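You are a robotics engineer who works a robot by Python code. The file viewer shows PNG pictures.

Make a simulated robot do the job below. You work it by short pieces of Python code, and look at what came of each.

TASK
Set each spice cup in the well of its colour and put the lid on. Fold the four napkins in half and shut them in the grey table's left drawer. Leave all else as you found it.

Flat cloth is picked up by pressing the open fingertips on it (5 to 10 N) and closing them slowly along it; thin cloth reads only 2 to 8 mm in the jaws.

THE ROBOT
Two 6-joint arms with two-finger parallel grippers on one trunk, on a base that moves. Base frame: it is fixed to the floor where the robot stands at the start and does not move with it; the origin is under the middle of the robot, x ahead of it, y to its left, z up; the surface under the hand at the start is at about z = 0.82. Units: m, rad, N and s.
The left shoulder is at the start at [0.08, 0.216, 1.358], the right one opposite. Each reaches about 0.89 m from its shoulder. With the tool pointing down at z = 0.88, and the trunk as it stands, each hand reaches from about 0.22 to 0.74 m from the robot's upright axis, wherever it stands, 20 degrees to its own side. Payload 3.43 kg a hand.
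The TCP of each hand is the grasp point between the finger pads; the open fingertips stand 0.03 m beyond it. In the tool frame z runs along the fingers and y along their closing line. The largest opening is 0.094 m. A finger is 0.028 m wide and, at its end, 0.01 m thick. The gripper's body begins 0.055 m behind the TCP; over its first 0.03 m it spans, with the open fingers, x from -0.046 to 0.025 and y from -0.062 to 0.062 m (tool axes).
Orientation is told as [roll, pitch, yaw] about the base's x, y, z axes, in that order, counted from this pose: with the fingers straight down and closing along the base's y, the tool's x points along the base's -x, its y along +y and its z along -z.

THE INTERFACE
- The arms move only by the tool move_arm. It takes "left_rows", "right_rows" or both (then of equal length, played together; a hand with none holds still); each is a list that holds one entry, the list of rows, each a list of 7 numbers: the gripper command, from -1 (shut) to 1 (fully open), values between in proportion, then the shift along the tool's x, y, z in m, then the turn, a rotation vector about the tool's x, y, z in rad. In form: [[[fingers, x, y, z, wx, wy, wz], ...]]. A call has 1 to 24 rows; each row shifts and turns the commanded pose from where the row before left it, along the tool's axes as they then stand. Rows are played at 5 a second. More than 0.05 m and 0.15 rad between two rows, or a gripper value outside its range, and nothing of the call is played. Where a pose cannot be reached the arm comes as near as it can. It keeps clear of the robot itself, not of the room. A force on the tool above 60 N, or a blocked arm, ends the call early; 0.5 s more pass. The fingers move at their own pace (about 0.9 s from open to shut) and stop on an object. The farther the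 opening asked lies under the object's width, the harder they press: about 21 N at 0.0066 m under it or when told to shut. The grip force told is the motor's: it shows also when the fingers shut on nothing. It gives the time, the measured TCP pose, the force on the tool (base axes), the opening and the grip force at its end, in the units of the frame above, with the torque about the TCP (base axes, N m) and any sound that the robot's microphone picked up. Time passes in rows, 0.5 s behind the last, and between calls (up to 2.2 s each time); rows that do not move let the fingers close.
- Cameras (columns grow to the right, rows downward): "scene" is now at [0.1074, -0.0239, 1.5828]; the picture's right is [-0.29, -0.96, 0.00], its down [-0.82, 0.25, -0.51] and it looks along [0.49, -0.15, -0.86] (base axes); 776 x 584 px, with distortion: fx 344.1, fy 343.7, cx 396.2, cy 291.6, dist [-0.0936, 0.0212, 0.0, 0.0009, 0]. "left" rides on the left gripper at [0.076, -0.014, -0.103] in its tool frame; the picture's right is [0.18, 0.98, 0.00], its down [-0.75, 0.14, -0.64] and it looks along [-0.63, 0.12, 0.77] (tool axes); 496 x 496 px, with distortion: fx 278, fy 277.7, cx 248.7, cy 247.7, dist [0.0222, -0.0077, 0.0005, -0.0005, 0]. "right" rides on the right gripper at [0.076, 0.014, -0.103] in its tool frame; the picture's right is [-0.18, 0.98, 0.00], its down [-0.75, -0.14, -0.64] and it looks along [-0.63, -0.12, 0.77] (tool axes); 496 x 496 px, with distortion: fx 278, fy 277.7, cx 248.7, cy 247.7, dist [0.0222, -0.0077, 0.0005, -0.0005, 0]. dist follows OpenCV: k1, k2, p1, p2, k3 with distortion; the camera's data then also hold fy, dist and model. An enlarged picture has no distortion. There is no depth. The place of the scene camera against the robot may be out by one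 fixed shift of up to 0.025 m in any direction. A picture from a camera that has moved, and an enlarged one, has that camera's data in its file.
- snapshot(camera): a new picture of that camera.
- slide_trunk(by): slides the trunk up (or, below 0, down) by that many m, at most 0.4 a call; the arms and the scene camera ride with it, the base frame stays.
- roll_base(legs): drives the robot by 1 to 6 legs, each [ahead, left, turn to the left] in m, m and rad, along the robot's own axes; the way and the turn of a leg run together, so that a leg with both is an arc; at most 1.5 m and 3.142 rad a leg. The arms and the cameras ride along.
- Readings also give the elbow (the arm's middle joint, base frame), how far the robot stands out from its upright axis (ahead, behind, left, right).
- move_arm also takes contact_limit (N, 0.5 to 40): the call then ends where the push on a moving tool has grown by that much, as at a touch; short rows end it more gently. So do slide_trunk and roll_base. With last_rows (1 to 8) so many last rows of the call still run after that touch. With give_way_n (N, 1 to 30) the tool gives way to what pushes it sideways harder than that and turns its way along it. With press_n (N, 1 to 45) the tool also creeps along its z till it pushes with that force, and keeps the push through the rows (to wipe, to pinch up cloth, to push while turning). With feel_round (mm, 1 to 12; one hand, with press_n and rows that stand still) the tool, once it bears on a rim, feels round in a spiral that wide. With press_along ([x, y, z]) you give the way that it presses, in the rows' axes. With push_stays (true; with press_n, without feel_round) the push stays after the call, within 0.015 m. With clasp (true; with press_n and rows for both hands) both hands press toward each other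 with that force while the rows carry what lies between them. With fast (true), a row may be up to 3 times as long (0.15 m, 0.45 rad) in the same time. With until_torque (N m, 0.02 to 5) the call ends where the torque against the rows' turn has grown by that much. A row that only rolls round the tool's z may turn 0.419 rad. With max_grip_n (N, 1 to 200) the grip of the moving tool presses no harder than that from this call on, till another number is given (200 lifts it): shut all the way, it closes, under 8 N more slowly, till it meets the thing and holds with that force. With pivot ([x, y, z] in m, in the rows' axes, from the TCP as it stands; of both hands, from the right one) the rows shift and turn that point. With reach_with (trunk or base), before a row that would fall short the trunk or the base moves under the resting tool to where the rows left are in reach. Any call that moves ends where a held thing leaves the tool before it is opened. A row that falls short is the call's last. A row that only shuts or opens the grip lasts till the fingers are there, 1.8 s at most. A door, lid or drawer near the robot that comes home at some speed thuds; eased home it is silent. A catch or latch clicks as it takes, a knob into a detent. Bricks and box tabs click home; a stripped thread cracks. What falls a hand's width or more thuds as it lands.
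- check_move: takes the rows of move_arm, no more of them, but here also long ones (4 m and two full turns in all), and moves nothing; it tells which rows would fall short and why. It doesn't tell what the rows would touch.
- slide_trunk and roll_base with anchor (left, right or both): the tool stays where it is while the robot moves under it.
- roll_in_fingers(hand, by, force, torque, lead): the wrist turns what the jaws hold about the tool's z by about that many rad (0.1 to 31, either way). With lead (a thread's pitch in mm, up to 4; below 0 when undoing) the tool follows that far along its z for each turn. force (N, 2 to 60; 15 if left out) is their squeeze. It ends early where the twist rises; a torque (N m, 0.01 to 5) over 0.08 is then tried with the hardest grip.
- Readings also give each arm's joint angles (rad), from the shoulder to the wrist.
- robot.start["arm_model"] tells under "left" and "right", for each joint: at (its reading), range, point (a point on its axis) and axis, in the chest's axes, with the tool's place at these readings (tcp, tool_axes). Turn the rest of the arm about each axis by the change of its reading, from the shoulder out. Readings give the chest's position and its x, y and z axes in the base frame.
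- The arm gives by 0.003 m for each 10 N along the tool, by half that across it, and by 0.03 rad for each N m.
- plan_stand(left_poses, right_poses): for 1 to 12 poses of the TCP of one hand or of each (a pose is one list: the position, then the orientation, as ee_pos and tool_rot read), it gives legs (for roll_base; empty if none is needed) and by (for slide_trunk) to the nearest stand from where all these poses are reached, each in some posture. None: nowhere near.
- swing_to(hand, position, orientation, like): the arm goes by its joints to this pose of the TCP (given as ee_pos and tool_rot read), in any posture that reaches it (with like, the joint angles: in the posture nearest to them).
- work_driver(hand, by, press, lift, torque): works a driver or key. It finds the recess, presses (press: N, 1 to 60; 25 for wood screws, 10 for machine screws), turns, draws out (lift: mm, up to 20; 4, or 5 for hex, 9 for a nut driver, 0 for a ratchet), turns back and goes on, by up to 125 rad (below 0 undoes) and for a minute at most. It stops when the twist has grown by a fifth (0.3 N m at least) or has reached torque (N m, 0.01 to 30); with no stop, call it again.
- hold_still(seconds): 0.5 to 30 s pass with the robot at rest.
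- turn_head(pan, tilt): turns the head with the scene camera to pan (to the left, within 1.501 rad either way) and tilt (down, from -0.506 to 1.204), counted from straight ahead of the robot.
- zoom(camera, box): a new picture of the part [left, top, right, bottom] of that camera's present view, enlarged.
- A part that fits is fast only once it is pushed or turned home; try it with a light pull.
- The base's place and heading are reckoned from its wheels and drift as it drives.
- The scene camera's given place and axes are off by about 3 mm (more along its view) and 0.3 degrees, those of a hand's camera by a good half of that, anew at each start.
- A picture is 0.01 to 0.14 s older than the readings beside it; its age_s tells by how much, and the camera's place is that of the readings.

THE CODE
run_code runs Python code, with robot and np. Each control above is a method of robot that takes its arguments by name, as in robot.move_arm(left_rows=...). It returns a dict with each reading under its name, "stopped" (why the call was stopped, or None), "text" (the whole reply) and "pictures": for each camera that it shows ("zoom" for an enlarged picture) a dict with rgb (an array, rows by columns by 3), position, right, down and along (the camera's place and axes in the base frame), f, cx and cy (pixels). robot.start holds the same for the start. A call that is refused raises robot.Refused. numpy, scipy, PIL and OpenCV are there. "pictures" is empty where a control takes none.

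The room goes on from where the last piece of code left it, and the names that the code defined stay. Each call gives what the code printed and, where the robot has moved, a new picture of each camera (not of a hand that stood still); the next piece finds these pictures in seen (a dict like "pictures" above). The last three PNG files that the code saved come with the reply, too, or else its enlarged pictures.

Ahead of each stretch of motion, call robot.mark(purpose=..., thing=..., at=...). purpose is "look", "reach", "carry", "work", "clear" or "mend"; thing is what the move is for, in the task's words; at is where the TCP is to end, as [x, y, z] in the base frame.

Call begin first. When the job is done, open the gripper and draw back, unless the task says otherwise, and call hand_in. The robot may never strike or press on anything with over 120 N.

Request:
begin()

```text
The code runs in /workdir/runs/start0.
time: 0.0
left_ee_pos: [0.5382, 0.0062, 0.948]
left_tool_rot: [0.0, -0.002, 0.0]
left_wrist_force: [0.0, 0.0, 0.0]
left_torque: [0.0, 0.0, 0.0]
left_gripper_width: 0.0938
left_grasp_force: 0.1
left_joint angles: [-0.429, 0.478, 0.0, 1.527, 0.0, -2.005, 0.429]
left_elbow: [0.262, 0.133, 1.053]
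right_ee_pos: [0.4382, -0.4229, 0.8873]
right_tool_rot: [0.0, 0.0, 0.0]
right_wrist_force: [0.0, 0.0, 0.0]
right_torque: [0.0, 0.0, 0.0]
right_gripper_width: 0.0938
right_grasp_force: 0.1
right_joint angles: [0.525, 0.192, 0.0, 1.761, 0.0, -1.953, -0.524]
right_elbow: [0.171, -0.268, 1.009]
trunk travel left (down, up): [-0.689, 0.151]
robot x, y, heading: [0.0015, -0.0018, 0.004]
stands out: [0.59, 0.33, 0.31, 0.48]
chest position: [0.0003, -0.0001, 1.3575]
chest axes: [[1.0, 0.0, -0.0002], [0.0, 1.0, 0.0001], [0.0002, -0.0001, 1.0]]
head pan, tilt: [-0.298, 1.031]
at 0 s; pictures: scene, right, left
```

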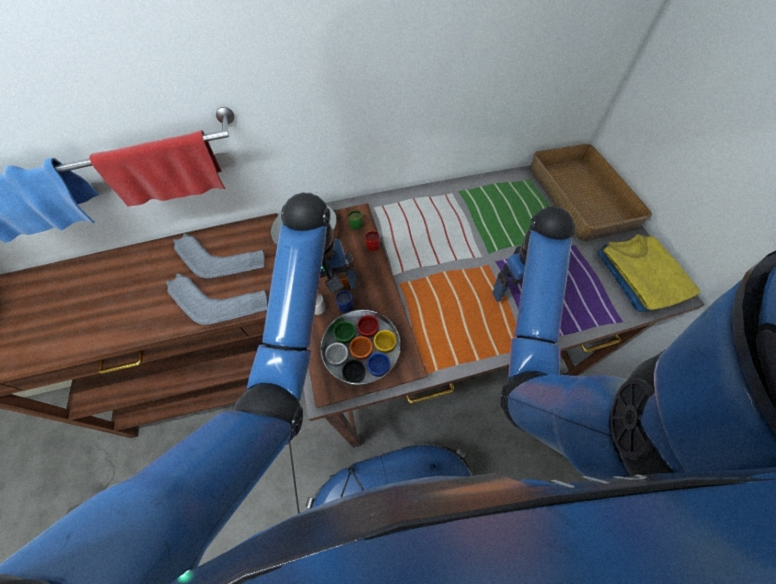

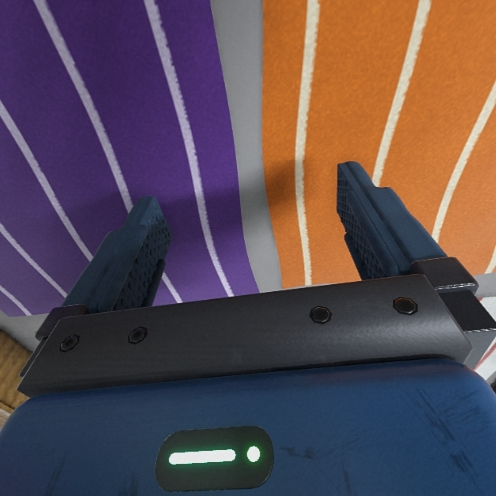

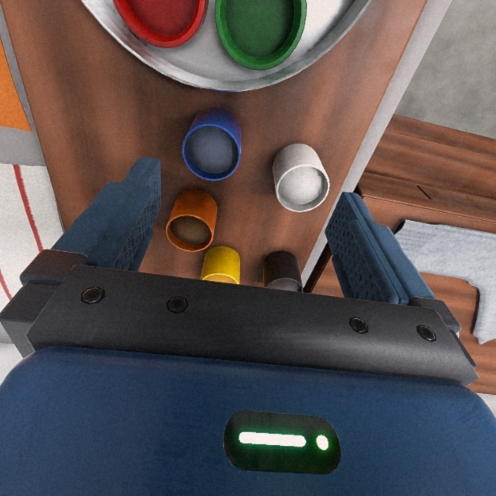

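```python
import pprint
s=robot.start
print({k:v for k,v in s.items() if k not in('pictures','text')})
for k,p in s['pictures'].items():
    print(k,{a:(b if a!='rgb' else b.shape) for a,b in p.items()})
from PIL import Image
def save(p,name):
    Image.fromarray(p['rgb']).save(name)
z1=robot.zoom(camera='scene',box=[260,180,420,400])['pictures']['zoom']; save(z1,'z1.png')
print({a:(b if a!='rgb' else b.shape) for a,b in z1.items()})
z2=robot.zoom(camera='scene',box=[360,150,660,420])['pictures']['zoom']; save(z2,'z2.png')
z3=robot.zoom(camera='scene',box=[300,290,420,400])['pictures']['zoom']; save(z3,'z3.png')
```

```text
{'stopped': None, 'time': 0.0, 'left_ee_pos': [0.5382, 0.0062, 0.948], 'left_tool_rot': [0.0, -0.002, 0.0], 'left_wrist_force': [0.0, 0.0, 0.0], 'left_torque': [0.0, 0.0, 0.0], 'left_gripper_width': 0.0938, 'left_grasp_force': 0.1, 'left_joint angles': [-0.429, 0.478, 0.0, 1.527, 0.0, -2.005, 0.429], 'left_elbow': [0.262, 0.133, 1.053], 'right_ee_pos': [0.4382, -0.4229, 0.8873], 'right_tool_rot': [0.0, 0.0, 0.0], 'right_wrist_force': [0.0, 0.0, 0.0], 'right_torque': [0.0, 0.0, 0.0], 'right_gripper_width': 0.0938, 'right_grasp_force': 0.1, 'right_joint angles': [0.525, 0.192, 0.0, 1.761, 0.0, -1.953, -0.524], 'right_elbow': [0.171, -0.268, 1.009], 'trunk travel left (down, up)': [-0.689, 0.151], 'robot x, y, heading': [0.0015, -0.0018, 0.004], 'stands out': [0.59, 0.33, 0.31, 0.48], 'chest position': [0.0003, -0.0001, 1.3575], 'chest axes': [[1.0, 0.0, -0.0002], [0.0, 1.0, 0.0001], [0.0002, -0.0001, 1.0]], 'head pan, tilt': [-0.298, 1.031], 'arm_model': {'left': {'at': [-0.42883, 0.47839, 0.0, 1.52769, -0.00035, -2.00451, 0.429], 'range': [[-1.8675, 1.8675], [-1.15192, 2.16421], [0.0, 0.0], [0.03491, 2.56563], [-2.86234, 2.86234], [-2.00713, 2.00713],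 [-3.00197, 3.00197]], 'point': [[0.0797, 0.2158, 0.1021], [0.0797, 0.2157, 0.0002], [0.1252, 0.1949, -0.0963], [0.2614, 0.1327, -0.3045], [0.3594, 0.0879, -0.2951], [0.5374, 0.0065, -0.204], [0.5376, 0.0064, -0.274]], 'axis': [[-0.0002, 0.0001, 1.0], [-0.4158, -0.9094, 0.0], [0.0, 0.0, 0.0], [-0.4158, -0.9094, 0.0], [-0.8246, 0.377, -0.4218], [-0.4157, -0.9095, -0.0004], [-0.0017, 0.0004, 1.0]], 'slides': [False, False, False, False, False, False, False], 'tcp': [0.5378, 0.0064, -0.409], 'tool_axes': [[-1.0, -0.0003, -0.0017], [-0.0003, 1.0, -0.0004], [0.0017, -0.0004, -1.0]]}, 'right': {'at': [0.52465, 0.19111, 0.0, 1.76104, 0.0, -1.95267, -0.52412], 'range': [[-1.8675, 1.8675], [-1.15192, 2.16421], [0.0, 0.0], [0.03491, 2.56563], [-2.86234, 2.86234], [-2.00713, 2.00713], [-3.00197, 3.00197]], 'point': [[0.0797, -0.2155, 0.1021], [0.0797, -0.2155, 0.0002], [0.0976, -0.2259, -0.1065], [0.1708, -0.2682, -0.3485], [0.2644, -0.3224, -0.345], [0.4378, -0.4228, -0.2646], [0.4378, -0.4227, -0.3346]], 'axis': [[0.0002, -0.0001, -1.0], [-0.5009, -0.8655, 0.0], [0.0, 0.0, 0.0], [-0.5009, -0.8655, 0.0], [0.8033, -0.4649, 0.3724], [-0.5009, -0.8655, 0.0], [-0.0003, 0.0001, -1.0]], 'slides': [False, False, False, False, False, False, False], 'tcp': [0.4378, -0.4227, -0.4696], 'tool_axes': [[-1.0, 0.0005, 0.0003], [0.0005, 1.0, 0.0001], [-0.0003, 0.0001, -1.0]]}}}
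scene {'position': array([ 0.1074, -0.0239,  1.5828]), 'right': array([-0.2949, -0.9555,  0.    ]), 'down': array([-0.8196,  0.2529, -0.514 ]), 'along': array([ 0.4912, -0.1516, -0.8578]), 'f': 344.1, 'cx': 396.2, 'cy': 291.6, 'fy': 343.7, 'dist': array([-0.0936,  0.0212,  0.    ,  0.0009,  0.    ]), 'model': 'radial', 'age_s': 0.125, 'rgb': (584, 776, 3)}
right {'position': array([ 0.3616, -0.4083,  0.9899]), 'right': array([0.1846, 0.9828, 0.0013]), 'down': array([ 0.7534, -0.1424,  0.6419]), 'along': array([ 0.6311, -0.1174, -0.7668]), 'f': 278.0, 'cx': 248.7, 'cy': 247.7, 'fy': 277.7, 'dist': array([ 0.0222, -0.0077,  0.0005, -0.0005,  0.    ]), 'model': 'radial', 'age_s': 0.119, 'rgb': (496, 496, 3)}
left {'position': array([ 0.4614, -0.0081,  1.0493]), 'right': array([-1.843e-01,  9.829e-01,  3.000e-04]), 'down': array([0.7523, 0.1408, 0.6435]), 'along': array([ 0.6325,  0.1188, -0.7654]), 'f': 278.0, 'cx': 248.7, 'cy': 247.7, 'fy': 277.7, 'dist': array([ 0.0222, -0.0077,  0.0005, -0.0005,  0.    ]), 'model': 'radial', 'age_s': 0.106, 'rgb': (496, 496, 3)}
{'position': array([ 0.1074, -0.0239,  1.5828]), 'right': array([-0.2949, -0.9555,  0.    ]), 'down': array([-0.8196,  0.2529, -0.514 ]), 'along': array([ 0.4912, -0.1516, -0.8578]), 'f': 889.1, 'cx': 537.5, 'cy': 296.0, 'age_s': 0.125, 'rgb': (584, 776, 3)}
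at 0 s; pictures: z1.png, z2.png, z3.png
```

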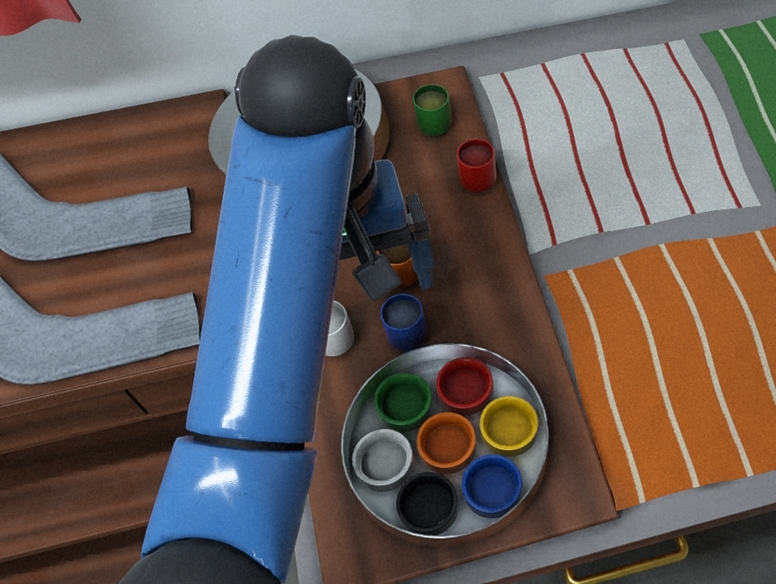

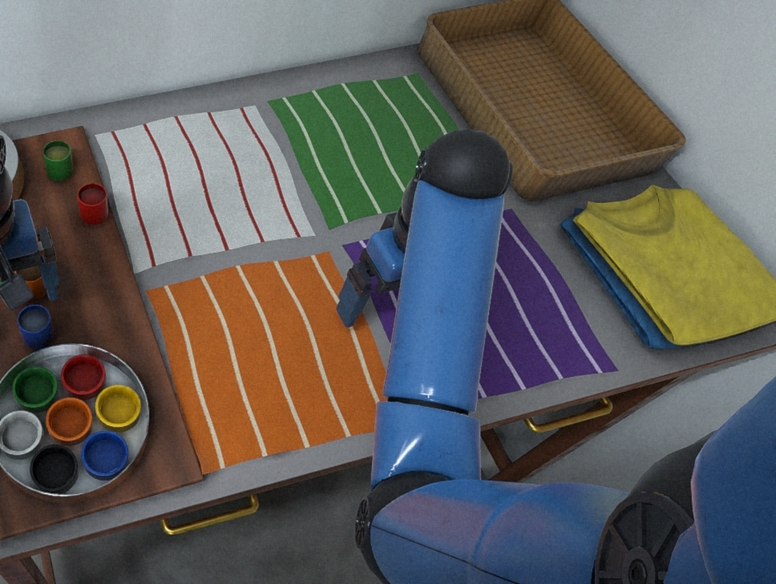

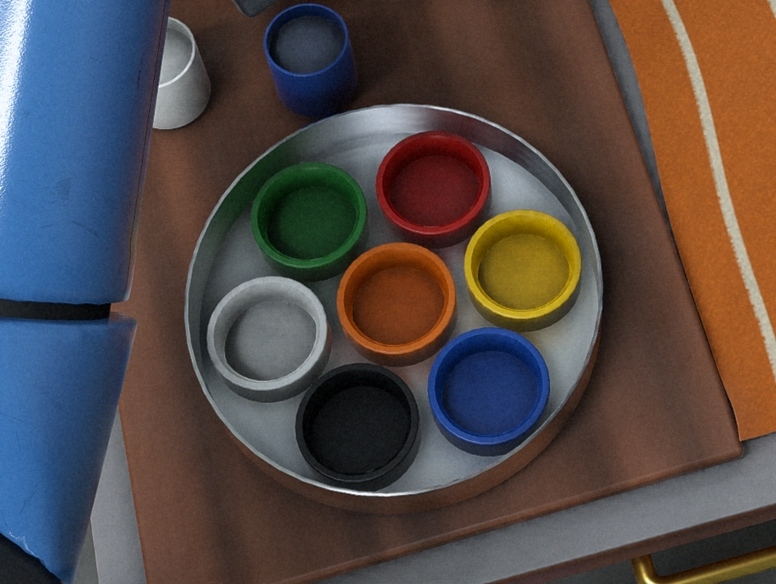

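```python
import cv2
from scipy.spatial.transform import Rotation as Rot
np.set_printoptions(precision=4,suppress=True,linewidth=160)
def Kof(p):
    return np.array([[p['f'],0,p['cx']],[0,p.get('fy',p['f']),p['cy']],[0,0,1.]])
def ray(p,uv):
    uv=np.array(uv,float).reshape(-1,1,2)
    d=p.get('dist',None)
    if d is None: d=np.zeros(5)
    n=cv2.undistortPointsIter(uv,Kof(p),np.array(d,float),None,None,(3,50,1e-9)).reshape(-1,2)
    r=n[:,0:1]*np.array(p['right'])+n[:,1:2]*np.array(p['down'])+np.array(p['along'])
    return r/np.linalg.norm(r,axis=1,keepdims=True)
def onz(p,uv,z,off=np.zeros(3)):
    r=ray(p,uv); o=np.array(p['position'])+off
    t=(z-o[2])/r[:,2]
    out=o+r*t[:,None]
    return out[0] if np.ndim(uv)==1 else out
def proj(p,X,off=np.zeros(3)):
    X=np.array(X,float).reshape(-1,3)-(np.array(p['position'])+off)
    R=np.array([p['right'],p['down'],p['along']])
    c=X@R.T
    d=p.get('dist',None)
    if d is None: d=np.zeros(5)
    uv,_=cv2.projectPoints(c,np.zeros(3),np.zeros(3),Kof(p),np.array(d,float))
    return uv.reshape(-1,2)
def tri(obs):
    A=np.zeros((3,3));b=np.zeros(3)
    rs=[]
    for p,uv,*o in obs:
        r=ray(p,uv)[0];c=np.array(p['position'])+(o[0] if o else 0)
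        M=np.eye(3)-np.outer(r,r);A+=M;b+=M@c; rs.append((M,c))
    X=np.linalg.solve(A,b)
    return X,[np.linalg.norm(M@(X-c)) for M,c in rs]
S0=s['pictures']
zl=robot.zoom(camera='left',box=[140,90,350,300])['pictures']['zoom']; save(zl,'z1.png')
zl2=robot.zoom(camera='left',box=[70,0,380,200])['pictures']['zoom']; save(zl2,'z2.png')
z4=robot.zoom(camera='scene',box=[265,190,395,320])['pictures']['zoom']; save(z4,'z3.png')
for z in (zl,zl2,z4): print({a:(b if a!='rgb' else b.shape) for a,b in z.items()})
```

```text
{'position': array([ 0.4614, -0.0081,  1.0493]), 'right': array([-0.1843,  0.9829,  0.0003]), 'down': array([0.7523, 0.1408, 0.6435]), 'along': array([ 0.6325,  0.1188, -0.7654]), 'f': 658.7, 'cx': 256.4, 'cy': 371.9, 'age_s': 0.106, 'rgb': (496, 496, 3)}
{'position': array([ 0.4614, -0.0081,  1.0493]), 'right': array([-0.1843,  0.9829,  0.0003]), 'down': array([0.7523, 0.1408, 0.6435]), 'along': array([ 0.6325,  0.1188, -0.7654]), 'f': 447.9, 'cx': 285.3, 'cy': 396.1, 'age_s': 0.106, 'rgb': (496, 496, 3)}
{'position': array([ 0.1074, -0.0239,  1.5828]), 'right': array([-0.2949, -0.9555,  0.    ]), 'down': array([-0.8196,  0.2529, -0.514 ]), 'along': array([ 0.4912, -0.1516, -0.8578]), 'f': 1511.5, 'cx': 685.4, 'cy': 456.7, 'age_s': 0.125, 'rgb': (584, 776, 3)}
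at 0 s; pictures: z1.png, z2.png, z3.png
```

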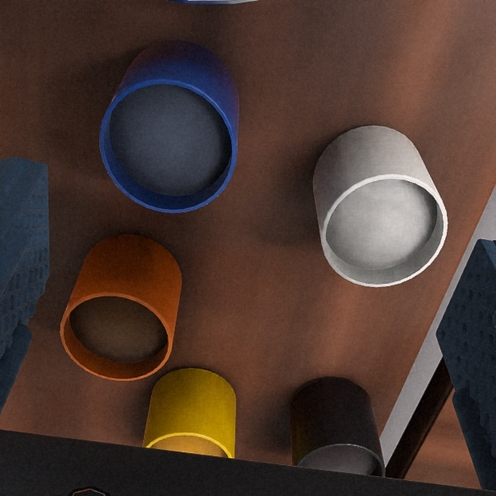

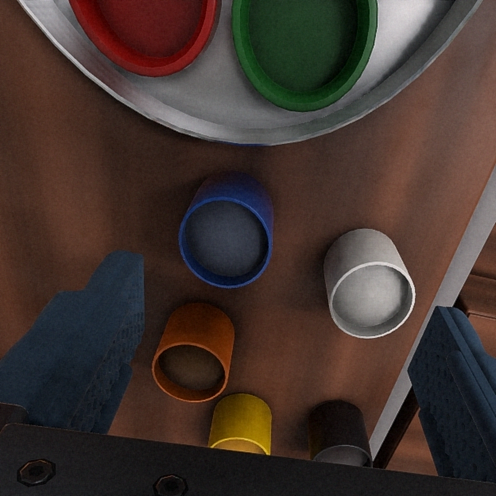

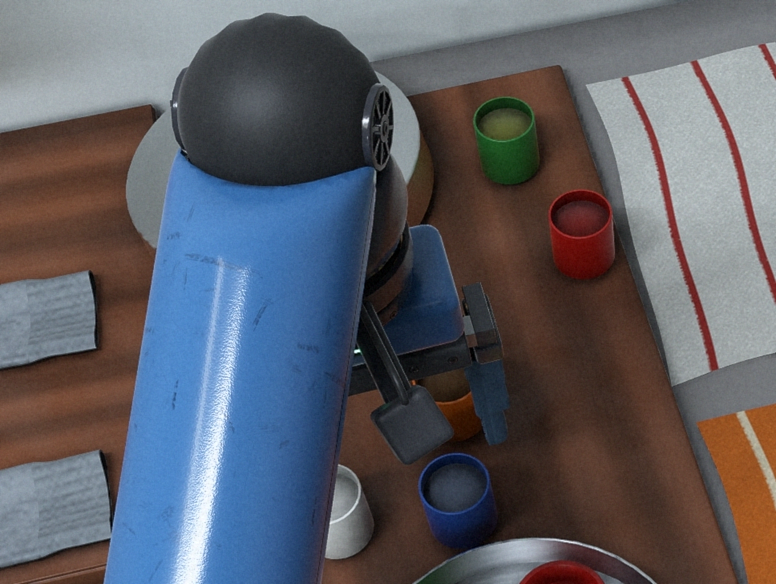

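```python
from scipy.optimize import least_squares, minimize
from scipy.ndimage import map_coordinates, gaussian_filter
def circ(c,r,n=72,a0=0,a1=2*np.pi):
    a=np.linspace(a0,a1,n,endpoint=False)
    return np.array(c)+r*np.c_[np.cos(a),np.sin(a),0*a]
def fitc(p,uvs,z,off=np.zeros(3)):
    P=onz(p,np.array(uvs,float),z,off)[:,:2]
    f=lambda x:np.linalg.norm(P-x[:2],axis=1)-x[2]
    r=least_squares(f,[*P.mean(0),0.02]); return r.x,np.abs(r.fun).max()
# blue cup in left zoom
blue_top=[(99,140),(115,97),(165,79),(220,100),(238,150),(222,195),(178,213),(122,192)]
blue_bot=[(127,72),(150,47),(183,41),(220,55),(238,85)]
white_top=[(319,222),(340,185),(380,173),(425,187),(448,228),(432,270),(385,287),(338,268)]
white_bot=[(313,175),(330,138),(367,125),(405,138)]
or_top=[(60,340),(78,304),(117,292),(160,304),(175,335),(158,368),(117,380),(77,369)]
or_bot=[(85,258),(107,238),(135,233),(168,247),(182,275)]
for n,t,b in(('blue',blue_top,blue_bot),('white',white_top,white_bot),('orange',or_top,or_bot)):
    print(n,'bot',fitc(zl,b,0.82))
    for z in (0.855,0.86,0.865): print('  top',z,fitc(zl,t,z))
print('scene blue',fitc(z4,[(419,485),(430,461),(455,453),(482,463),(491,485),(481,508),(456,516),(429,507)],0.86))
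print('scene red',fitc(z4,[(549,214),(560,194),(581,190),(604,197),(612,215),(602,232),(581,237),(558,231)],0.86))
print('scene green',fitc(z4,[(473,119),(483,102),(504,97),(527,103),(536,119),(527,136),(504,142),(482,136)],0.86))
print('tin',fitc(z3,[(184,305),(235,183),(395,103),(545,165),(603,290),(545,425),(385,495),(240,435)],0.86))
for n,uv in dict(orange=(396,297),red=(433,183),green=(309,215),white=(268,334),black=(357,422),blue=(489,386),yellow=(523,263)).items():
    print(n,onz(z3,uv,0.845))
sc=S0['scene']
for uv in [(97,134),(255,106),(315,235),(135,273),(268,101),(419,74),(328,228),(147,291),(330,252),(203,474),(342,245),(513,209),(618,372),(165,528),(255,507),(530,427),(610,408),(203,483),(85,127)]:
    print(uv,onz(z2,uv,0.81))
```

```text
blue bot (array([ 0.5393, -0.019 ,  0.0203]), np.float64(0.00039173030045438))
  top 0.855 (array([ 0.5412, -0.0196,  0.0208]), np.float64(0.0005608524614892189))
  top 0.86 (array([ 0.5391, -0.0193,  0.0203]), np.float64(0.0005464198203661251))
  top 0.865 (array([ 0.5371, -0.019 ,  0.0198]), np.float64(0.0005319871792138289))
white bot (array([0.552 , 0.0487, 0.0187]), np.float64(0.00043298084148926663))
  top 0.855 (array([0.556 , 0.052 , 0.0211]), np.float64(0.0019963892918835706))
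  top 0.86 (array([0.5535, 0.0505, 0.0205]), np.float64(0.001945015396860525))
  top 0.865 (array([0.5511, 0.0489, 0.02  ]), np.float64(0.001893641501746493))
orange bot (array([ 0.6106, -0.0307,  0.02  ]), np.float64(0.0004953967405891581))
  top 0.855 (array([ 0.6156, -0.0313,  0.0211]), np.float64(0.0018850518188411672))
  top 0.86 (array([ 0.6116, -0.0307,  0.0206]), np.float64(0.0018365430235618221))
  top 0.865 (array([ 0.6076, -0.0301,  0.02  ]), np.float64(0.0017880342281289784))
scene blue (array([ 0.5418, -0.0251,  0.0202]), np.float64(0.0012324812476443361))
scene red (array([ 0.7077, -0.1414,  0.0194]), np.float64(0.0009224049205164078))
scene green (array([ 0.7976, -0.115 ,  0.0201]), np.float64(0.0009651961164169366))
tin (array([ 0.411 , -0.0336,  0.0888]), np.float64(0.001820141226930791))
orange [ 0.413  -0.0338  0.845 ]
red [ 0.4614 -0.0632  0.845 ]
green [ 0.4625 -0.006   0.845 ]
white [0.4128 0.0233 0.845 ]
black [ 0.3635 -0.0044  0.845 ]
blue [ 0.3622 -0.0617  0.845 ]
yellow [ 0.412  -0.0913  0.845 ]
(97, 134) [ 0.8607 -0.1874  0.81  ]
(255, 106) [ 0.8457 -0.4391  0.81  ]
(315, 235) [ 0.5884 -0.4241  0.81  ]
(135, 273) [ 0.6014 -0.1688  0.81  ]
(268, 101) [ 0.85   -0.4628  0.81  ]
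(419, 74) [ 0.8353 -0.7197  0.81  ]
(328, 228) [ 0.5942 -0.4463  0.81  ]
(147, 291) [ 0.5697 -0.1756  0.81  ]
(330, 252) [ 0.5561 -0.4315  0.81  ]
(203, 474) [ 0.318  -0.1629  0.81  ]
(342, 245) [ 0.562  -0.4522  0.81  ]
(513, 209) [ 0.5478 -0.7101  0.81  ]
(618, 372) [ 0.288  -0.6914  0.81  ]
(165, 528) [ 0.2738 -0.1032  0.81  ]
(255, 507) [ 0.2661 -0.2052  0.81  ]
(530, 427) [ 0.2578 -0.548   0.81  ]
(610, 408) [ 0.2505 -0.6525  0.81  ]
(203, 483) [ 0.3083 -0.1594  0.81  ]
(85, 127) [ 0.8803 -0.1738  0.81  ]
at 0 s; pictures: none, as the robot has not moved
```

```python
zb=robot.zoom(camera='scene',box=[280,360,520,530])['pictures']['zoom']
def gam(img,g=0.6): return (255*(img/255.)**g).astype(np.uint8)
Image.fromarray(gam(zb['rgb'])).save('z1.png')
zb2=robot.zoom(camera='scene',box=[500,270,740,450])['pictures']['zoom']
Image.fromarray(gam(zb2['rgb'])).save('z2.png')
zf=robot.zoom(camera='right',box=[300,140,496,336])['pictures']['zoom']
Image.fromarray(gam(zf['rgb'])).save('z3.png')
for z in (0.2,0.3):
    print(z,onz(sc,[(310,500),(330,478),(360,460),(400,449),(440,446),(465,455),(473,472)],z))
print(onz(sc,[(355,445),(362,443),(137,437)],0))
P=lambda x,y,z,yaw=0:[x,y,z,0,0,yaw]
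print(robot.plan_stand(left_poses=[P(.8,-.115,.875),P(.8,-.115,.95),P(.77,.04,.87),P(.36,-.06,.875),P(.36,0,.95),P(.412,.023,.95,1.57)]))
print(robot.plan_stand(right_poses=[P(.8,-.115,.875),P(.8,-.115,.95),P(.708,-.14,.875),P(.46,-.06,.875),P(.46,0,.95)]))
```

```text
0.2 [[ 0.1668  0.2775  0.2   ]
 [ 0.2176  0.1932  0.2   ]
 [ 0.246   0.0733  0.2   ]
 [ 0.2399 -0.0794  0.2   ]
 [ 0.2052 -0.2257  0.2   ]
 [ 0.1468 -0.3033  0.2   ]
 [ 0.0834 -0.3091  0.2   ]]
0.3 [[ 0.1625  0.2557  0.3   ]
 [ 0.2096  0.1775  0.3   ]
 [ 0.236   0.0663  0.3   ]
 [ 0.2303 -0.0754  0.3   ]
 [ 0.1981 -0.2111  0.3   ]
 [ 0.144  -0.2831  0.3   ]
 [ 0.0851 -0.2885  0.3   ]]
[[0.3307 0.0928 0.    ]
 [0.33   0.0618 0.    ]
 [0.627  1.042  0.    ]]
{'stopped': None, 'text': 'legs: None\nby: None', 'legs': None, 'by': None, 'pictures': {}}
{'stopped': None, 'text': 'legs: [[0.075, -0.15, 0.0], [0.0, 0.0, 1.047]]\nby: 0.1', 'legs': [[0.075, -0.15, 0.0], [0.0, 0.0, 1.047]], 'by': 0.1, 'pictures': {}}
at 0 s; pictures: scene, z1.png, z2.png, z3.png
```

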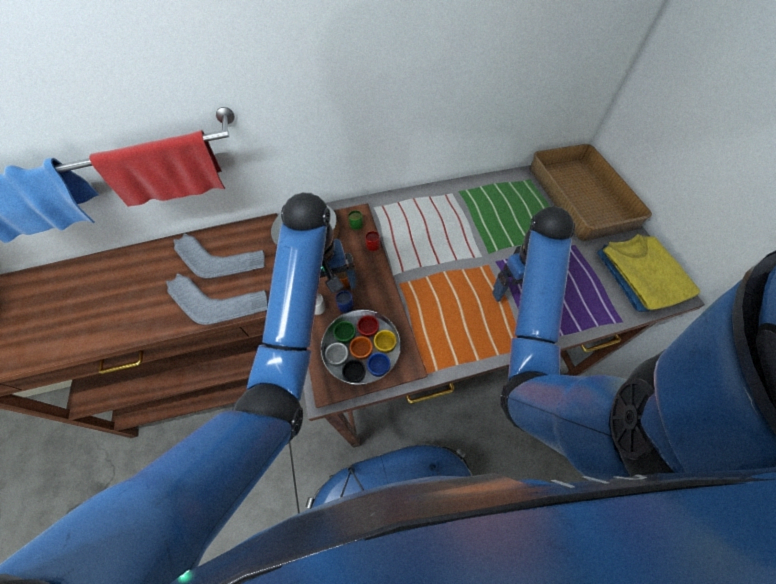

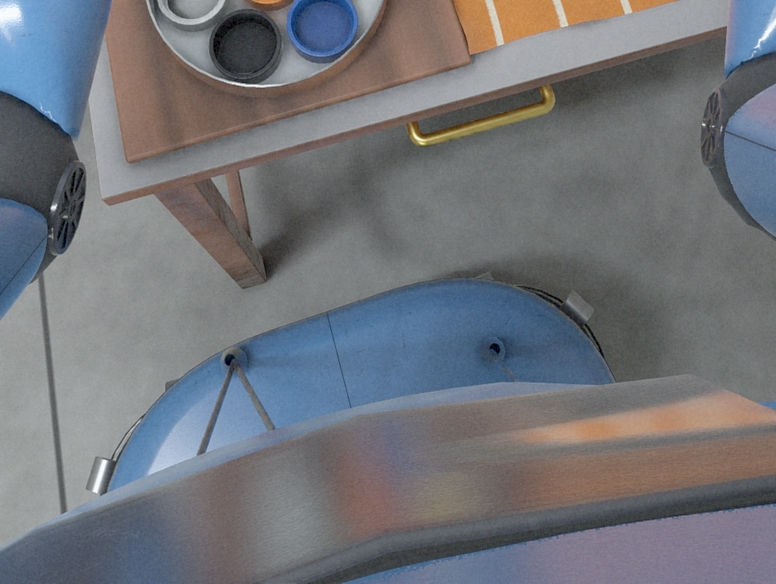

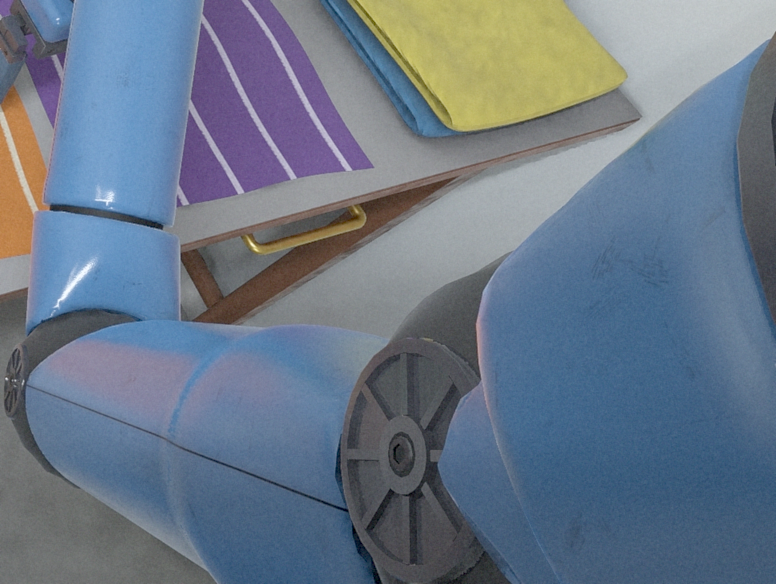

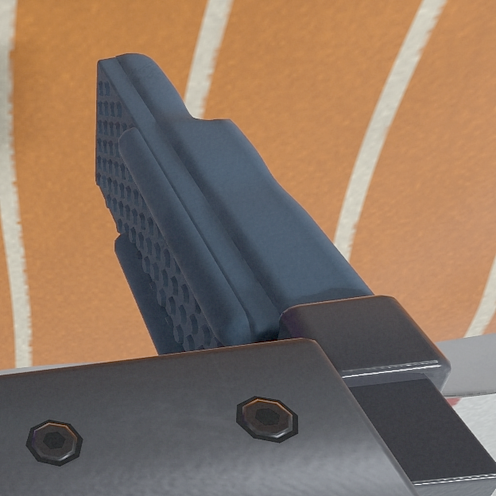

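```python
AM=s['arm_model']
R0=np.diag([-1.,1,-1])
def Rof(rpy): return Rot.from_euler('xyz',rpy).as_matrix()@R0
def rpyof(R): return Rot.from_matrix(R@R0.T).as_euler('xyz')
def fk(h,q,all=False):
    m=AM[h];R=np.eye(3);t=np.zeros(3);pts=[]
    for i in range(7):
        a=np.array(m['axis'][i]);p=np.array(m['point'][i])
        pts.append(R@p+t)
        if np.linalg.norm(a)<.5: continue
        Ri=Rot.from_rotvec(a/np.linalg.norm(a)*(q[i]-m['at'][i])).as_matrix()
        t=R@(p-Ri@p)+t;R=R@Ri
    P=R@np.array(m['tcp'])+t;RR=R@np.array(m['tool_axes']).T
    return (P,RR,pts) if all else (P,RR)
IDX=[0,1,3,4,5,6]
def ik(h,pos,R,chest=(0,0,1.3575),head=0,q0=None):
    Rc=Rot.from_euler('z',head).as_matrix()
    p=Rc.T@(np.array(pos)-np.array(chest));Rt=Rc.T@R
    rg=np.array(AM[h]['range'])[IDX]
    q0=np.array(AM[h]['at'] if q0 is None else q0)
    def f(x):
        q=np.zeros(7);q[IDX]=x;P,RR=fk(h,q)
        return np.r_[P-p,0.3*Rot.from_matrix(RR@Rt.T).as_rotvec()]
    r=least_squares(f,np.clip(q0[IDX],rg[:,0]+1e-3,rg[:,1]-1e-3),bounds=(rg[:,0],rg[:,1]))
    q=np.zeros(7);q[IDX]=r.x
    return q,np.linalg.norm(r.fun)
# planar workspace
L1=np.hypot(.1997,.3045);L2=np.hypot(.3035,.1005)
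a1=np.arctan2(.1997,.3045)-.47839;a2=np.arctan2(.3035,-.1005)-(.47839+1.52769)
def planar(r,dz,tilt=0):
    # dz = shoulder z - tcp z ; tilt outward
    wr=r-.205*np.sin(tilt);wz=dz-.205*np.cos(tilt);D=np.hypot(wr,wz)
    if D>L1+L2-0.004 or D<.1: return None
    A=np.arccos((L1**2+D*D-L2**2)/(2*L1*D));u=np.arctan2(wr,wz)-A
    e=np.array([L1*np.sin(u),L1*np.cos(u)]);fa=np.arctan2(wr-e[0],wz-e[1])
    q2=u-a1;q4=fa-a2-q2;q6=-(q2+q4)+tilt
    if not(-1.15<q2<2.16 and .035<q4<2.565 and abs(q6)<2.007): return None
    return q2,q4,q6
for tilt in (0,0.2,0.4):
  print('tilt',tilt)
  for dz in np.arange(.25,.72,.04):
    ok=[r for r in np.arange(0,.95,.005) if planar(r,dz,tilt)]
    seg=np.split(np.array(ok),np.where(np.diff(ok)>.006)[0]+1) if ok else []
    print('  %.2f'%dz,[(round(float(a[0]),3),round(float(a[-1]),3)) for a in seg])
print(onz(z4,[(127,190),(150,135),(150,240),(385,80),(418,130),(433,190)],0.85))
print(onz(zl,[(190,438),(338,462)],0.86), fitc(zl,[(146,410),(160,378),(190,368),(222,378),(236,402)],.82), fitc(zl,[(291,415),(302,388),(330,376),(358,385),(372,405)],.82))
```

```text
tilt 0
  0.25 [(0.64, 0.675)]
  0.29 [(0.62, 0.67)]
  0.33 [(0.59, 0.665)]
  0.37 [(0.555, 0.655)]
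  0.41 [(0.505, 0.645)]
  0.45 [(0.11, 0.185), (0.42, 0.63)]
  0.49 [(0.0, 0.615)]
  0.53 [(0.0, 0.595)]
  0.57 [(0.0, 0.57)]
  0.61 [(0.0, 0.545)]
  0.65 [(0.0, 0.51)]
  0.69 [(0.0, 0.475)]
tilt 0.2
  0.25 [(0.62, 0.715)]
  0.29 [(0.585, 0.71)]
  0.33 [(0.545, 0.705)]
  0.37 [(0.48, 0.695)]
  0.41 [(0.21, 0.685)]
  0.45 [(0.14, 0.67)]
  0.49 [(0.03, 0.655)]
  0.53 [(0.01, 0.635)]
  0.57 [(0.0, 0.61)]
  0.61 [(0.0, 0.58)]
  0.65 [(0.0, 0.55)]
  0.69 [(0.0, 0.51)]
tilt 0.4
  0.25 [(0.565, 0.755)]
  0.29 [(0.51, 0.75)]
  0.33 [(0.415, 0.74)]
  0.37 [(0.28, 0.735)]
  0.41 [(0.235, 0.72)]
  0.45 [(0.14, 0.705)]
  0.49 [(0.065, 0.685)]
  0.53 [(0.045, 0.665)]
  0.57 [(0.015, 0.64)]
  0.61 [(0.0, 0.61)]
  0.65 [(0.0, 0.575)]
  0.69 [(0.0, 0.535)]
[[ 0.8189  0.1259  0.85  ]
 [ 0.8614  0.1064  0.85  ]
 [ 0.7739  0.1168  0.85  ]
 [ 0.8647 -0.0487  0.85  ]
 [ 0.8145 -0.0604  0.85  ]
 [ 0.7618 -0.0589  0.85  ]]
[[0.6576 0.001  0.86  ]
 [0.6605 0.0645 0.86  ]] (array([0.6761, 0.0007, 0.0218]), np.float64(0.0008311155296537379)) (array([0.6664, 0.0664, 0.0193]), np.float64(0.0007337563912945613))
at 0 s; pictures: none, as the robot has not moved
```

```python
last=dict(s)
def pose(h): return np.array(last[h+'_ee_pos'],float),Rof(last[h+'_tool_rot'])
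def Ry(yaw,pitch=0,roll=0): return Rof([roll,pitch,yaw])
def torows(p0,Ra,seq):
    rows=[]
    for p,R,g in seq:
        rows.append([float(np.clip(g,-1,1)),*map(float,Ra.T@(p-p0)),*map(float,Rot.from_matrix(Ra.T@R).as_rotvec())])
        p0,Ra=p,R
    return rows
def chk(h,wps):
    p,R=pose(h)
    rows=torows(p,R,[(np.array(a,float),b,1) for a,b in wps])
    return robot.check_move(**{h+'_rows':[rows]})['text']
for x in (0.25,0.2,0.15,0.1,0.05):
    print(x,chk('right',[((0.35,-0.2,0.76),Ry(0)),((x,-0.1,0.76),Ry(0))]))
print(chk('left',[((0.41,0.0,0.94),Ry(0))]))
```

```text
0.25 every row is in reach
0.2 every row is in reach
0.15 right hand would fall short: row 2 (row 2: the arm would meet the robot's body; short by 0.053 m and 0.0 rad; no clear posture reaches the last pose from here; it does with the base 0.0 m ahead and 0.1 to the left; it does with the tool turned by [0.0, 0.524, 0.0] rad about the base axes; with reach_with the robot looks for a place from which the rows are in reach)
0.1 right hand would fall short: row 2 (row 2: the arm would meet the robot's body; short by 0.1 m and 0.0 rad; no clear posture reaches the last pose from here; it does with the base 0.0 m ahead and 0.1 to the left; with reach_with the robot looks for a place from which the rows are in reach)
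0.05 right hand would fall short: row 2 (row 2: the arm would meet the robot's body; short by 0.141 m and 0.0 rad; no clear posture reaches the last pose from here; it does with the base -0.071 m ahead and 0.071 to the left; with reach_with the robot looks for a place from which the rows are in reach)
left hand would fall short: row 1 (row 1: joint 5 at its end (1 is at the shoulder); short by 0.119 m and 0.0 rad; the last pose is in reach with the trunk moved by 0.05 m; with reach_with the robot looks for a place from which the rows are in reach)
at 0 s; pictures: scene
```

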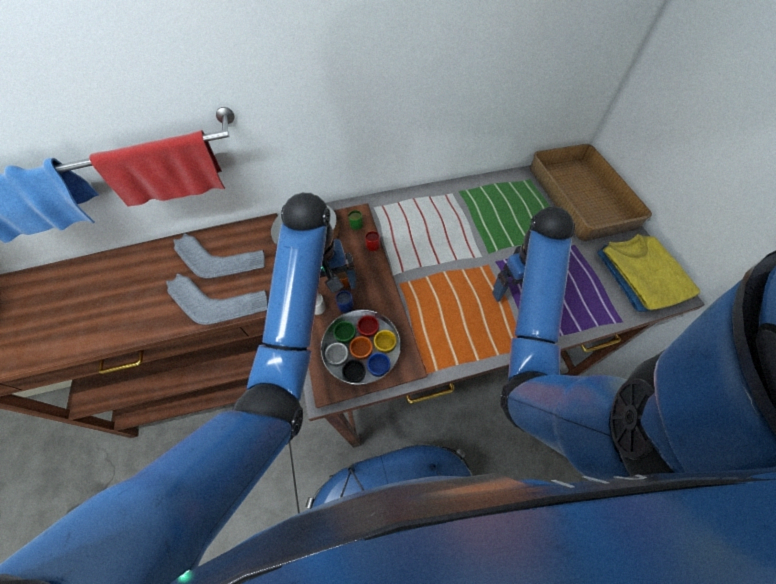

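```python
def rel(P,base,dz):
    Rc=Rot.from_euler('z',base[2]).as_matrix()
    return Rc.T@(np.array(P,float)-[base[0],base[1],dz])
wells0=dict(orange=(.413,-.034,0),red=(.461,-.063,-.54),green=(.4625,-.006,.52),white=(.413,.023,-1.57),white2=(.413,.023,1.57),black=(.3635,-.004,-.54),blue=(.362,-.062,.51),yellow=(.412,-.091,1.57),yellow2=(.412,-.091,-1.57))
import re
for base in [(0.14,-0.26,0),(0.13,-0.26,-0.15)]:
    print(base)
    for n,(x,y,yaw) in wells0.items():
        t=chk('left',[((.5,.2,.87),Ry(0)),(rel((x,y,.935),base,.06),Ry(yaw-base[2])),(rel((x,y,.873),base,.06),Ry(yaw-base[2]))])
        print('  ',n,t[:170])
for y in (0,-0.05,-0.1,-0.15):
  for z in (0.72,):
    print(y,z,chk('right',[((0.4,-0.2,z),Ry(0)),((0.4,-0.2,z),Ry(2.0)),((0.3,y,z),Ry(3.1)),((0.0,y,z),Ry(3.1))])[:200])
print(onz(zb,[(415,143),(550,108),(412,122),(548,86)],0.75),onz(zb,[(104,198),(400,118),(725,20)],0.81))
```

```text
(0.14, -0.26, 0)
   orange every row is in reach
   red every row is in reach
   green every row is in reach
   white every row is in reach
   white2 every row is in reach
   black left hand would fall short: row 3 (row 3: the arm would meet the robot's body; short by 0.056 m and 0.0 rad; another posture of the arm reaches the last pose; with reach_
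   blue every row is in reach
   yellow every row is in reach
   yellow2 every row is in reach
(0.13, -0.26, -0.15)
   orange every row is in reach
   red every row is in reach
   green every row is in reach
   white left hand would fall short: row 2, 3 (row 2: the arm would meet the robot's body; short by 0.041 m and 0.192 rad; no clear posture reaches the last pose from here; it doe
   white2 left hand would fall short: row 2, 3 (row 2: the arm would meet the robot's body; short by 0.041 m and 0.244 rad; no clear posture reaches the last pose from here; it doe
   black left hand would fall short: row 2, 3 (row 2: the arm would meet the robot's body; short by 0.057 m and 0.07 rad; no clear posture reaches the last pose from here; it does
   blue every row is in reach
   yellow every row is in reach
   yellow2 every row is in reach
0 0.72 right hand would fall short: row 4 (row 4: the arm would meet the robot's body; short by 0.194 m and 0.0 rad; no clear posture reaches the last pose from here; it does with the base 0.0 m ahead and 0.
-0.05 0.72 right hand would fall short: row 4 (row 4: the arm would meet the robot's body; short by 0.167 m and 0.0 rad; no clear posture reaches the last pose from here; it does with the base 0.0 m ahead and 0.
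-0.1 0.72 right hand would fall short: row 4 (row 4: the arm would meet the robot's body; short by 0.141 m and 0.0 rad; no clear posture reaches the last pose from here; it does with the base 0.0 m ahead and 0.
-0.15 0.72 right hand would fall short: row 4 (row 4: the arm would meet the robot's body; short by 0.119 m and 0.0 rad; no clear posture reaches the last pose from here; it does with the base 0.0 m ahead and 0.
[[ 0.2812 -0.1087  0.75  ]
 [ 0.2754 -0.2183  0.75  ]
 [ 0.2971 -0.1115  0.75  ]
 [ 0.292  -0.2233  0.75  ]] [[ 0.2971  0.1164  0.81  ]
 [ 0.2887 -0.0978  0.81  ]
 [ 0.2859 -0.3564  0.81  ]]
at 0 s; pictures: scene
```

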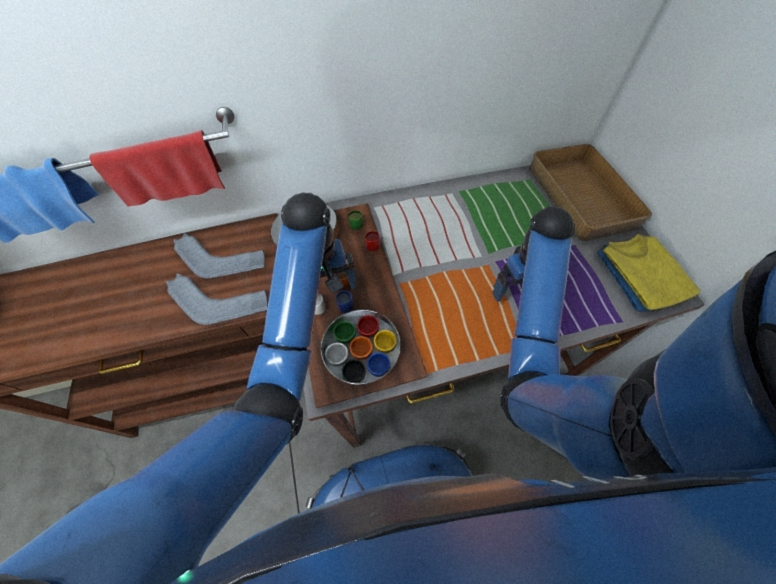

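```python
def upd(r):
    global last
    for k,v in r.items():
        if k not in('pictures',): last[k]=v
    return r
def st(h=None):
    for hh in ([h] if h else ['left','right']):
        print(hh,'pos',last[hh+'_ee_pos'],'rot',last[hh+'_tool_rot'],'F',last[hh+'_wrist_force'],'w',last[hh+'_gripper_width'],'gf',last[hh+'_grasp_force'])
    print('t',last['time'],'chest',last['chest position'],'base',last['robot x, y, heading'],'stopped',last['stopped'])
robot.mark(purpose='reach',thing='orange spice cup',at=[0.611,-0.031,0.873])
r=upd(robot.slide_trunk(by=0.06))
r=upd(robot.roll_base(legs=[[0.05,-0.10,0]]))
print(r['text'])
```

```text
time: 3.1
left_ee_pos: [0.5871, -0.0917, 1.0079]
left_tool_rot: [0.002, 0.0, 0.0]
left_wrist_force: [-0.2, -1.3, 0.0]
left_torque: [0.29, -0.09, -0.11]
left_gripper_width: 0.0938
left_grasp_force: 0.1
left_joint angles: [-0.429, 0.48, 0.0, 1.527, 0.0, -2.005, 0.429]
left_elbow: [0.31, 0.036, 1.113]
right_ee_pos: [0.4864, -0.5208, 0.9466]
right_tool_rot: [0.002, 0.002, -0.002]
right_wrist_force: [-0.4, 1.2, -0.5]
right_torque: [-0.19, -0.14, 0.02]
right_gripper_width: 0.0938
right_grasp_force: 0.0
right_joint angles: [0.525, 0.192, 0.0, 1.761, 0.0, -1.953, -0.524]
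right_elbow: [0.219, -0.365, 1.069]
trunk travel left (down, up): [-0.749, 0.091]
robot x, y, heading: [0.0492, -0.0945, 0.001]
stands out: [0.59, 0.38, 0.36, 0.49]
chest position: [0.0492, -0.0981, 1.4175]
chest axes: [[1.0, -0.0008, -0.0007], [0.0008, 1.0, 0.0012], [0.0007, -0.0012, 1.0]]
head pan, tilt: [-0.298, 1.031]
at 3 s; pictures: scene, right, left
```

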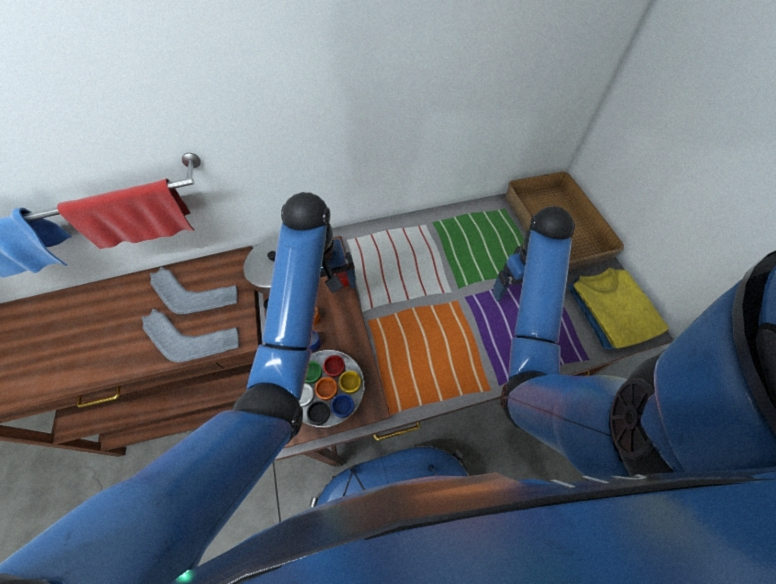

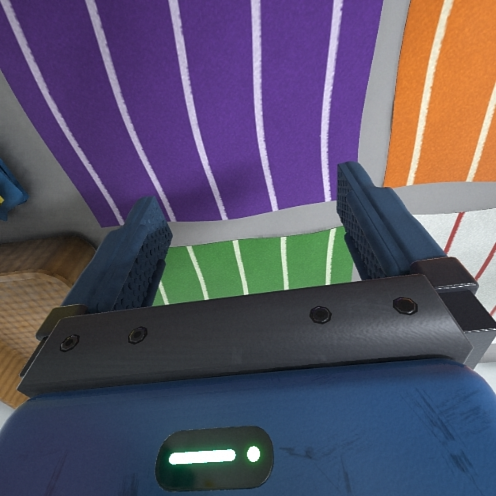

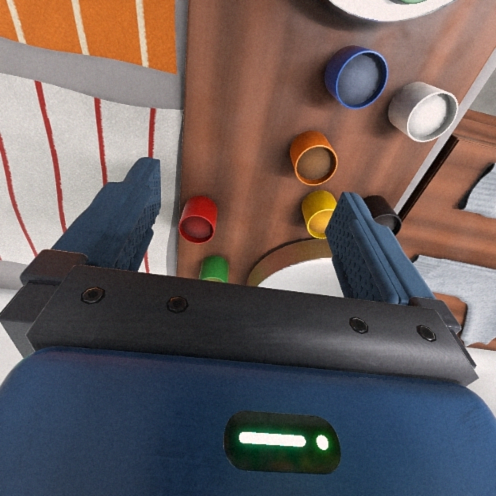

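```python
def zoomat(cam,X,rad,p=None):
    p=p or robot.snapshot(camera=cam)['pictures'][cam]
    pts=proj(p,np.vstack([circ(X,rad,12),X]))
    c=(pts.min(0)+pts.max(0))/2;h=max((pts.max(0)-pts.min(0)).max()/2,42 if cam!='scene' else 50)
    H,W=p['rgb'].shape[:2]
    l=int(np.clip(c[0]-h,0,W-2*h));t=int(np.clip(c[1]-h,0,H-2*h))
    return robot.zoom(camera=cam,box=[max(l,0),max(t,0),int(min(l+2*h,W)),int(min(t+2*h,H))])['pictures']['zoom']
def gmag(p,sig=1.2):
    im=np.sqrt(p['rgb'].astype(float)/255)
    gx=np.stack([gaussian_filter(im[...,k],sig,order=(0,1)) for k in range(3)],-1)
    gy=np.stack([gaussian_filter(im[...,k],sig,order=(1,0)) for k in range(3)],-1)
    return gx,gy
def ringscore(p,G,c,r,a0=0,a1=2*np.pi,n=120):
    uv=proj(p,circ(c,r,n,a0,a1));uv2=proj(p,circ(c,r*1.01,n,a0,a1))
    t=np.gradient(uv,axis=0);nn=np.c_[t[:,1],-t[:,0]];nn/=np.linalg.norm(nn,axis=1,keepdims=True)
    v=0
    for k in range(3):
        g=map_coordinates(G[0][...,k],uv[:,::-1].T,order=1)*nn[:,0]+map_coordinates(G[1][...,k],uv[:,::-1].T,order=1)*nn[:,1]
        v=v+g*g
    return np.mean(np.sqrt(np.sqrt(v)))
def fitring(p,c,radii,search=0.005,step=0.001,freez=False,arc=(0,2*np.pi),sig=1.5):
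    c=np.array(c,float);G=gmag(p,sig*2)
    sc_=lambda cc,G:sum(ringscore(p,G,cc,r,*arc) for r in radii)
    g=np.arange(-search,search+1e-9,step)
    best=max(((sc_(c+[a,b,0],G),a,b) for a in g for b in g))
    c=c+[best[1],best[2],0];G=gmag(p,sig)
    n=3 if freez else 2
    v=(c-np.array(p['position']));v/=abs(v[2])
    mk=lambda x:c+np.r_[x[:2],0]*1e-3+(v*x[2]*1e-3 if freez else 0)
    r=minimize(lambda x:-sc_(mk(x),G),np.zeros(n),method='Nelder-Mead',options=dict(initial_simplex=np.vstack([np.zeros(n),np.diag([.5,.5,2][:n])]),xatol=.02,fatol=1e-6))
    return mk(r.x),-r.fun
def draw(p,curves,name=None,scale=1):
    im=np.ascontiguousarray(p['rgb'].copy())
    for C in curves:
        for u,v in proj(p,C):
            if abs(u)<5000 and abs(v)<5000: cv2.circle(im,(int(round(u)),int(round(v))),1,(255,0,255),-1)
    if name: Image.fromarray(im).save(name)
    return im
pl=seen['left']
zo=zoomat('left',[.611,-.031,.85],.035,pl); zbl=zoomat('left',[.539,-.019,.85],.035,pl); zw=zoomat('left',[.553,.05,.85],.035,pl)
ims=[]
for n,z,c in(('orange',zo,[.611,-.031,.86]),('blue',zbl,[.539,-.019,.86]),('white',zw,[.553,.05,.86])):
    a,sa=fitring(zl,c,[.0202,.0188],freez=True); b,sb=fitring(z,c,[.0202,.0188],search=.008,freez=True)
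    print(n,a,b,tri([(zl,proj(zl,a)[0]),(z,proj(z,b)[0])]))
    ims.append(draw(z,[circ(b,.0202,36),circ(b-[0,0,.04],.0202,36)]))
Image.fromarray(np.hstack(ims)).save('z1.png')
save(robot.zoom(camera='left',box=[160,170,420,330])['pictures']['zoom'],'z2.png')
zs=robot.zoom(camera='scene',box=[230,220,330,320])['pictures']['zoom'];save(zs,'z3.png')
```

```text
orange [ 0.613  -0.0315  0.8585] [ 0.6083 -0.0214  0.8544] (array([ 0.5994, -0.029 ,  0.8763]), [np.float64(0.0005052066372412415), np.float64(0.0005052066372413163)])
blue [ 0.54   -0.0199  0.8581] [ 0.5348 -0.0098  0.8542] (array([ 0.5324, -0.0186,  0.8772]), [np.float64(0.0002472049117369208), np.float64(0.0002472049117371059)])
white [0.5549 0.0514 0.8576] [0.5496 0.0616 0.8539] (array([0.5456, 0.0456, 0.8776]), [np.float64(0.0005172308675953377), np.float64(0.0005172308675950765)])
at 3 s; pictures: z1.png, z2.png, z3.png
```

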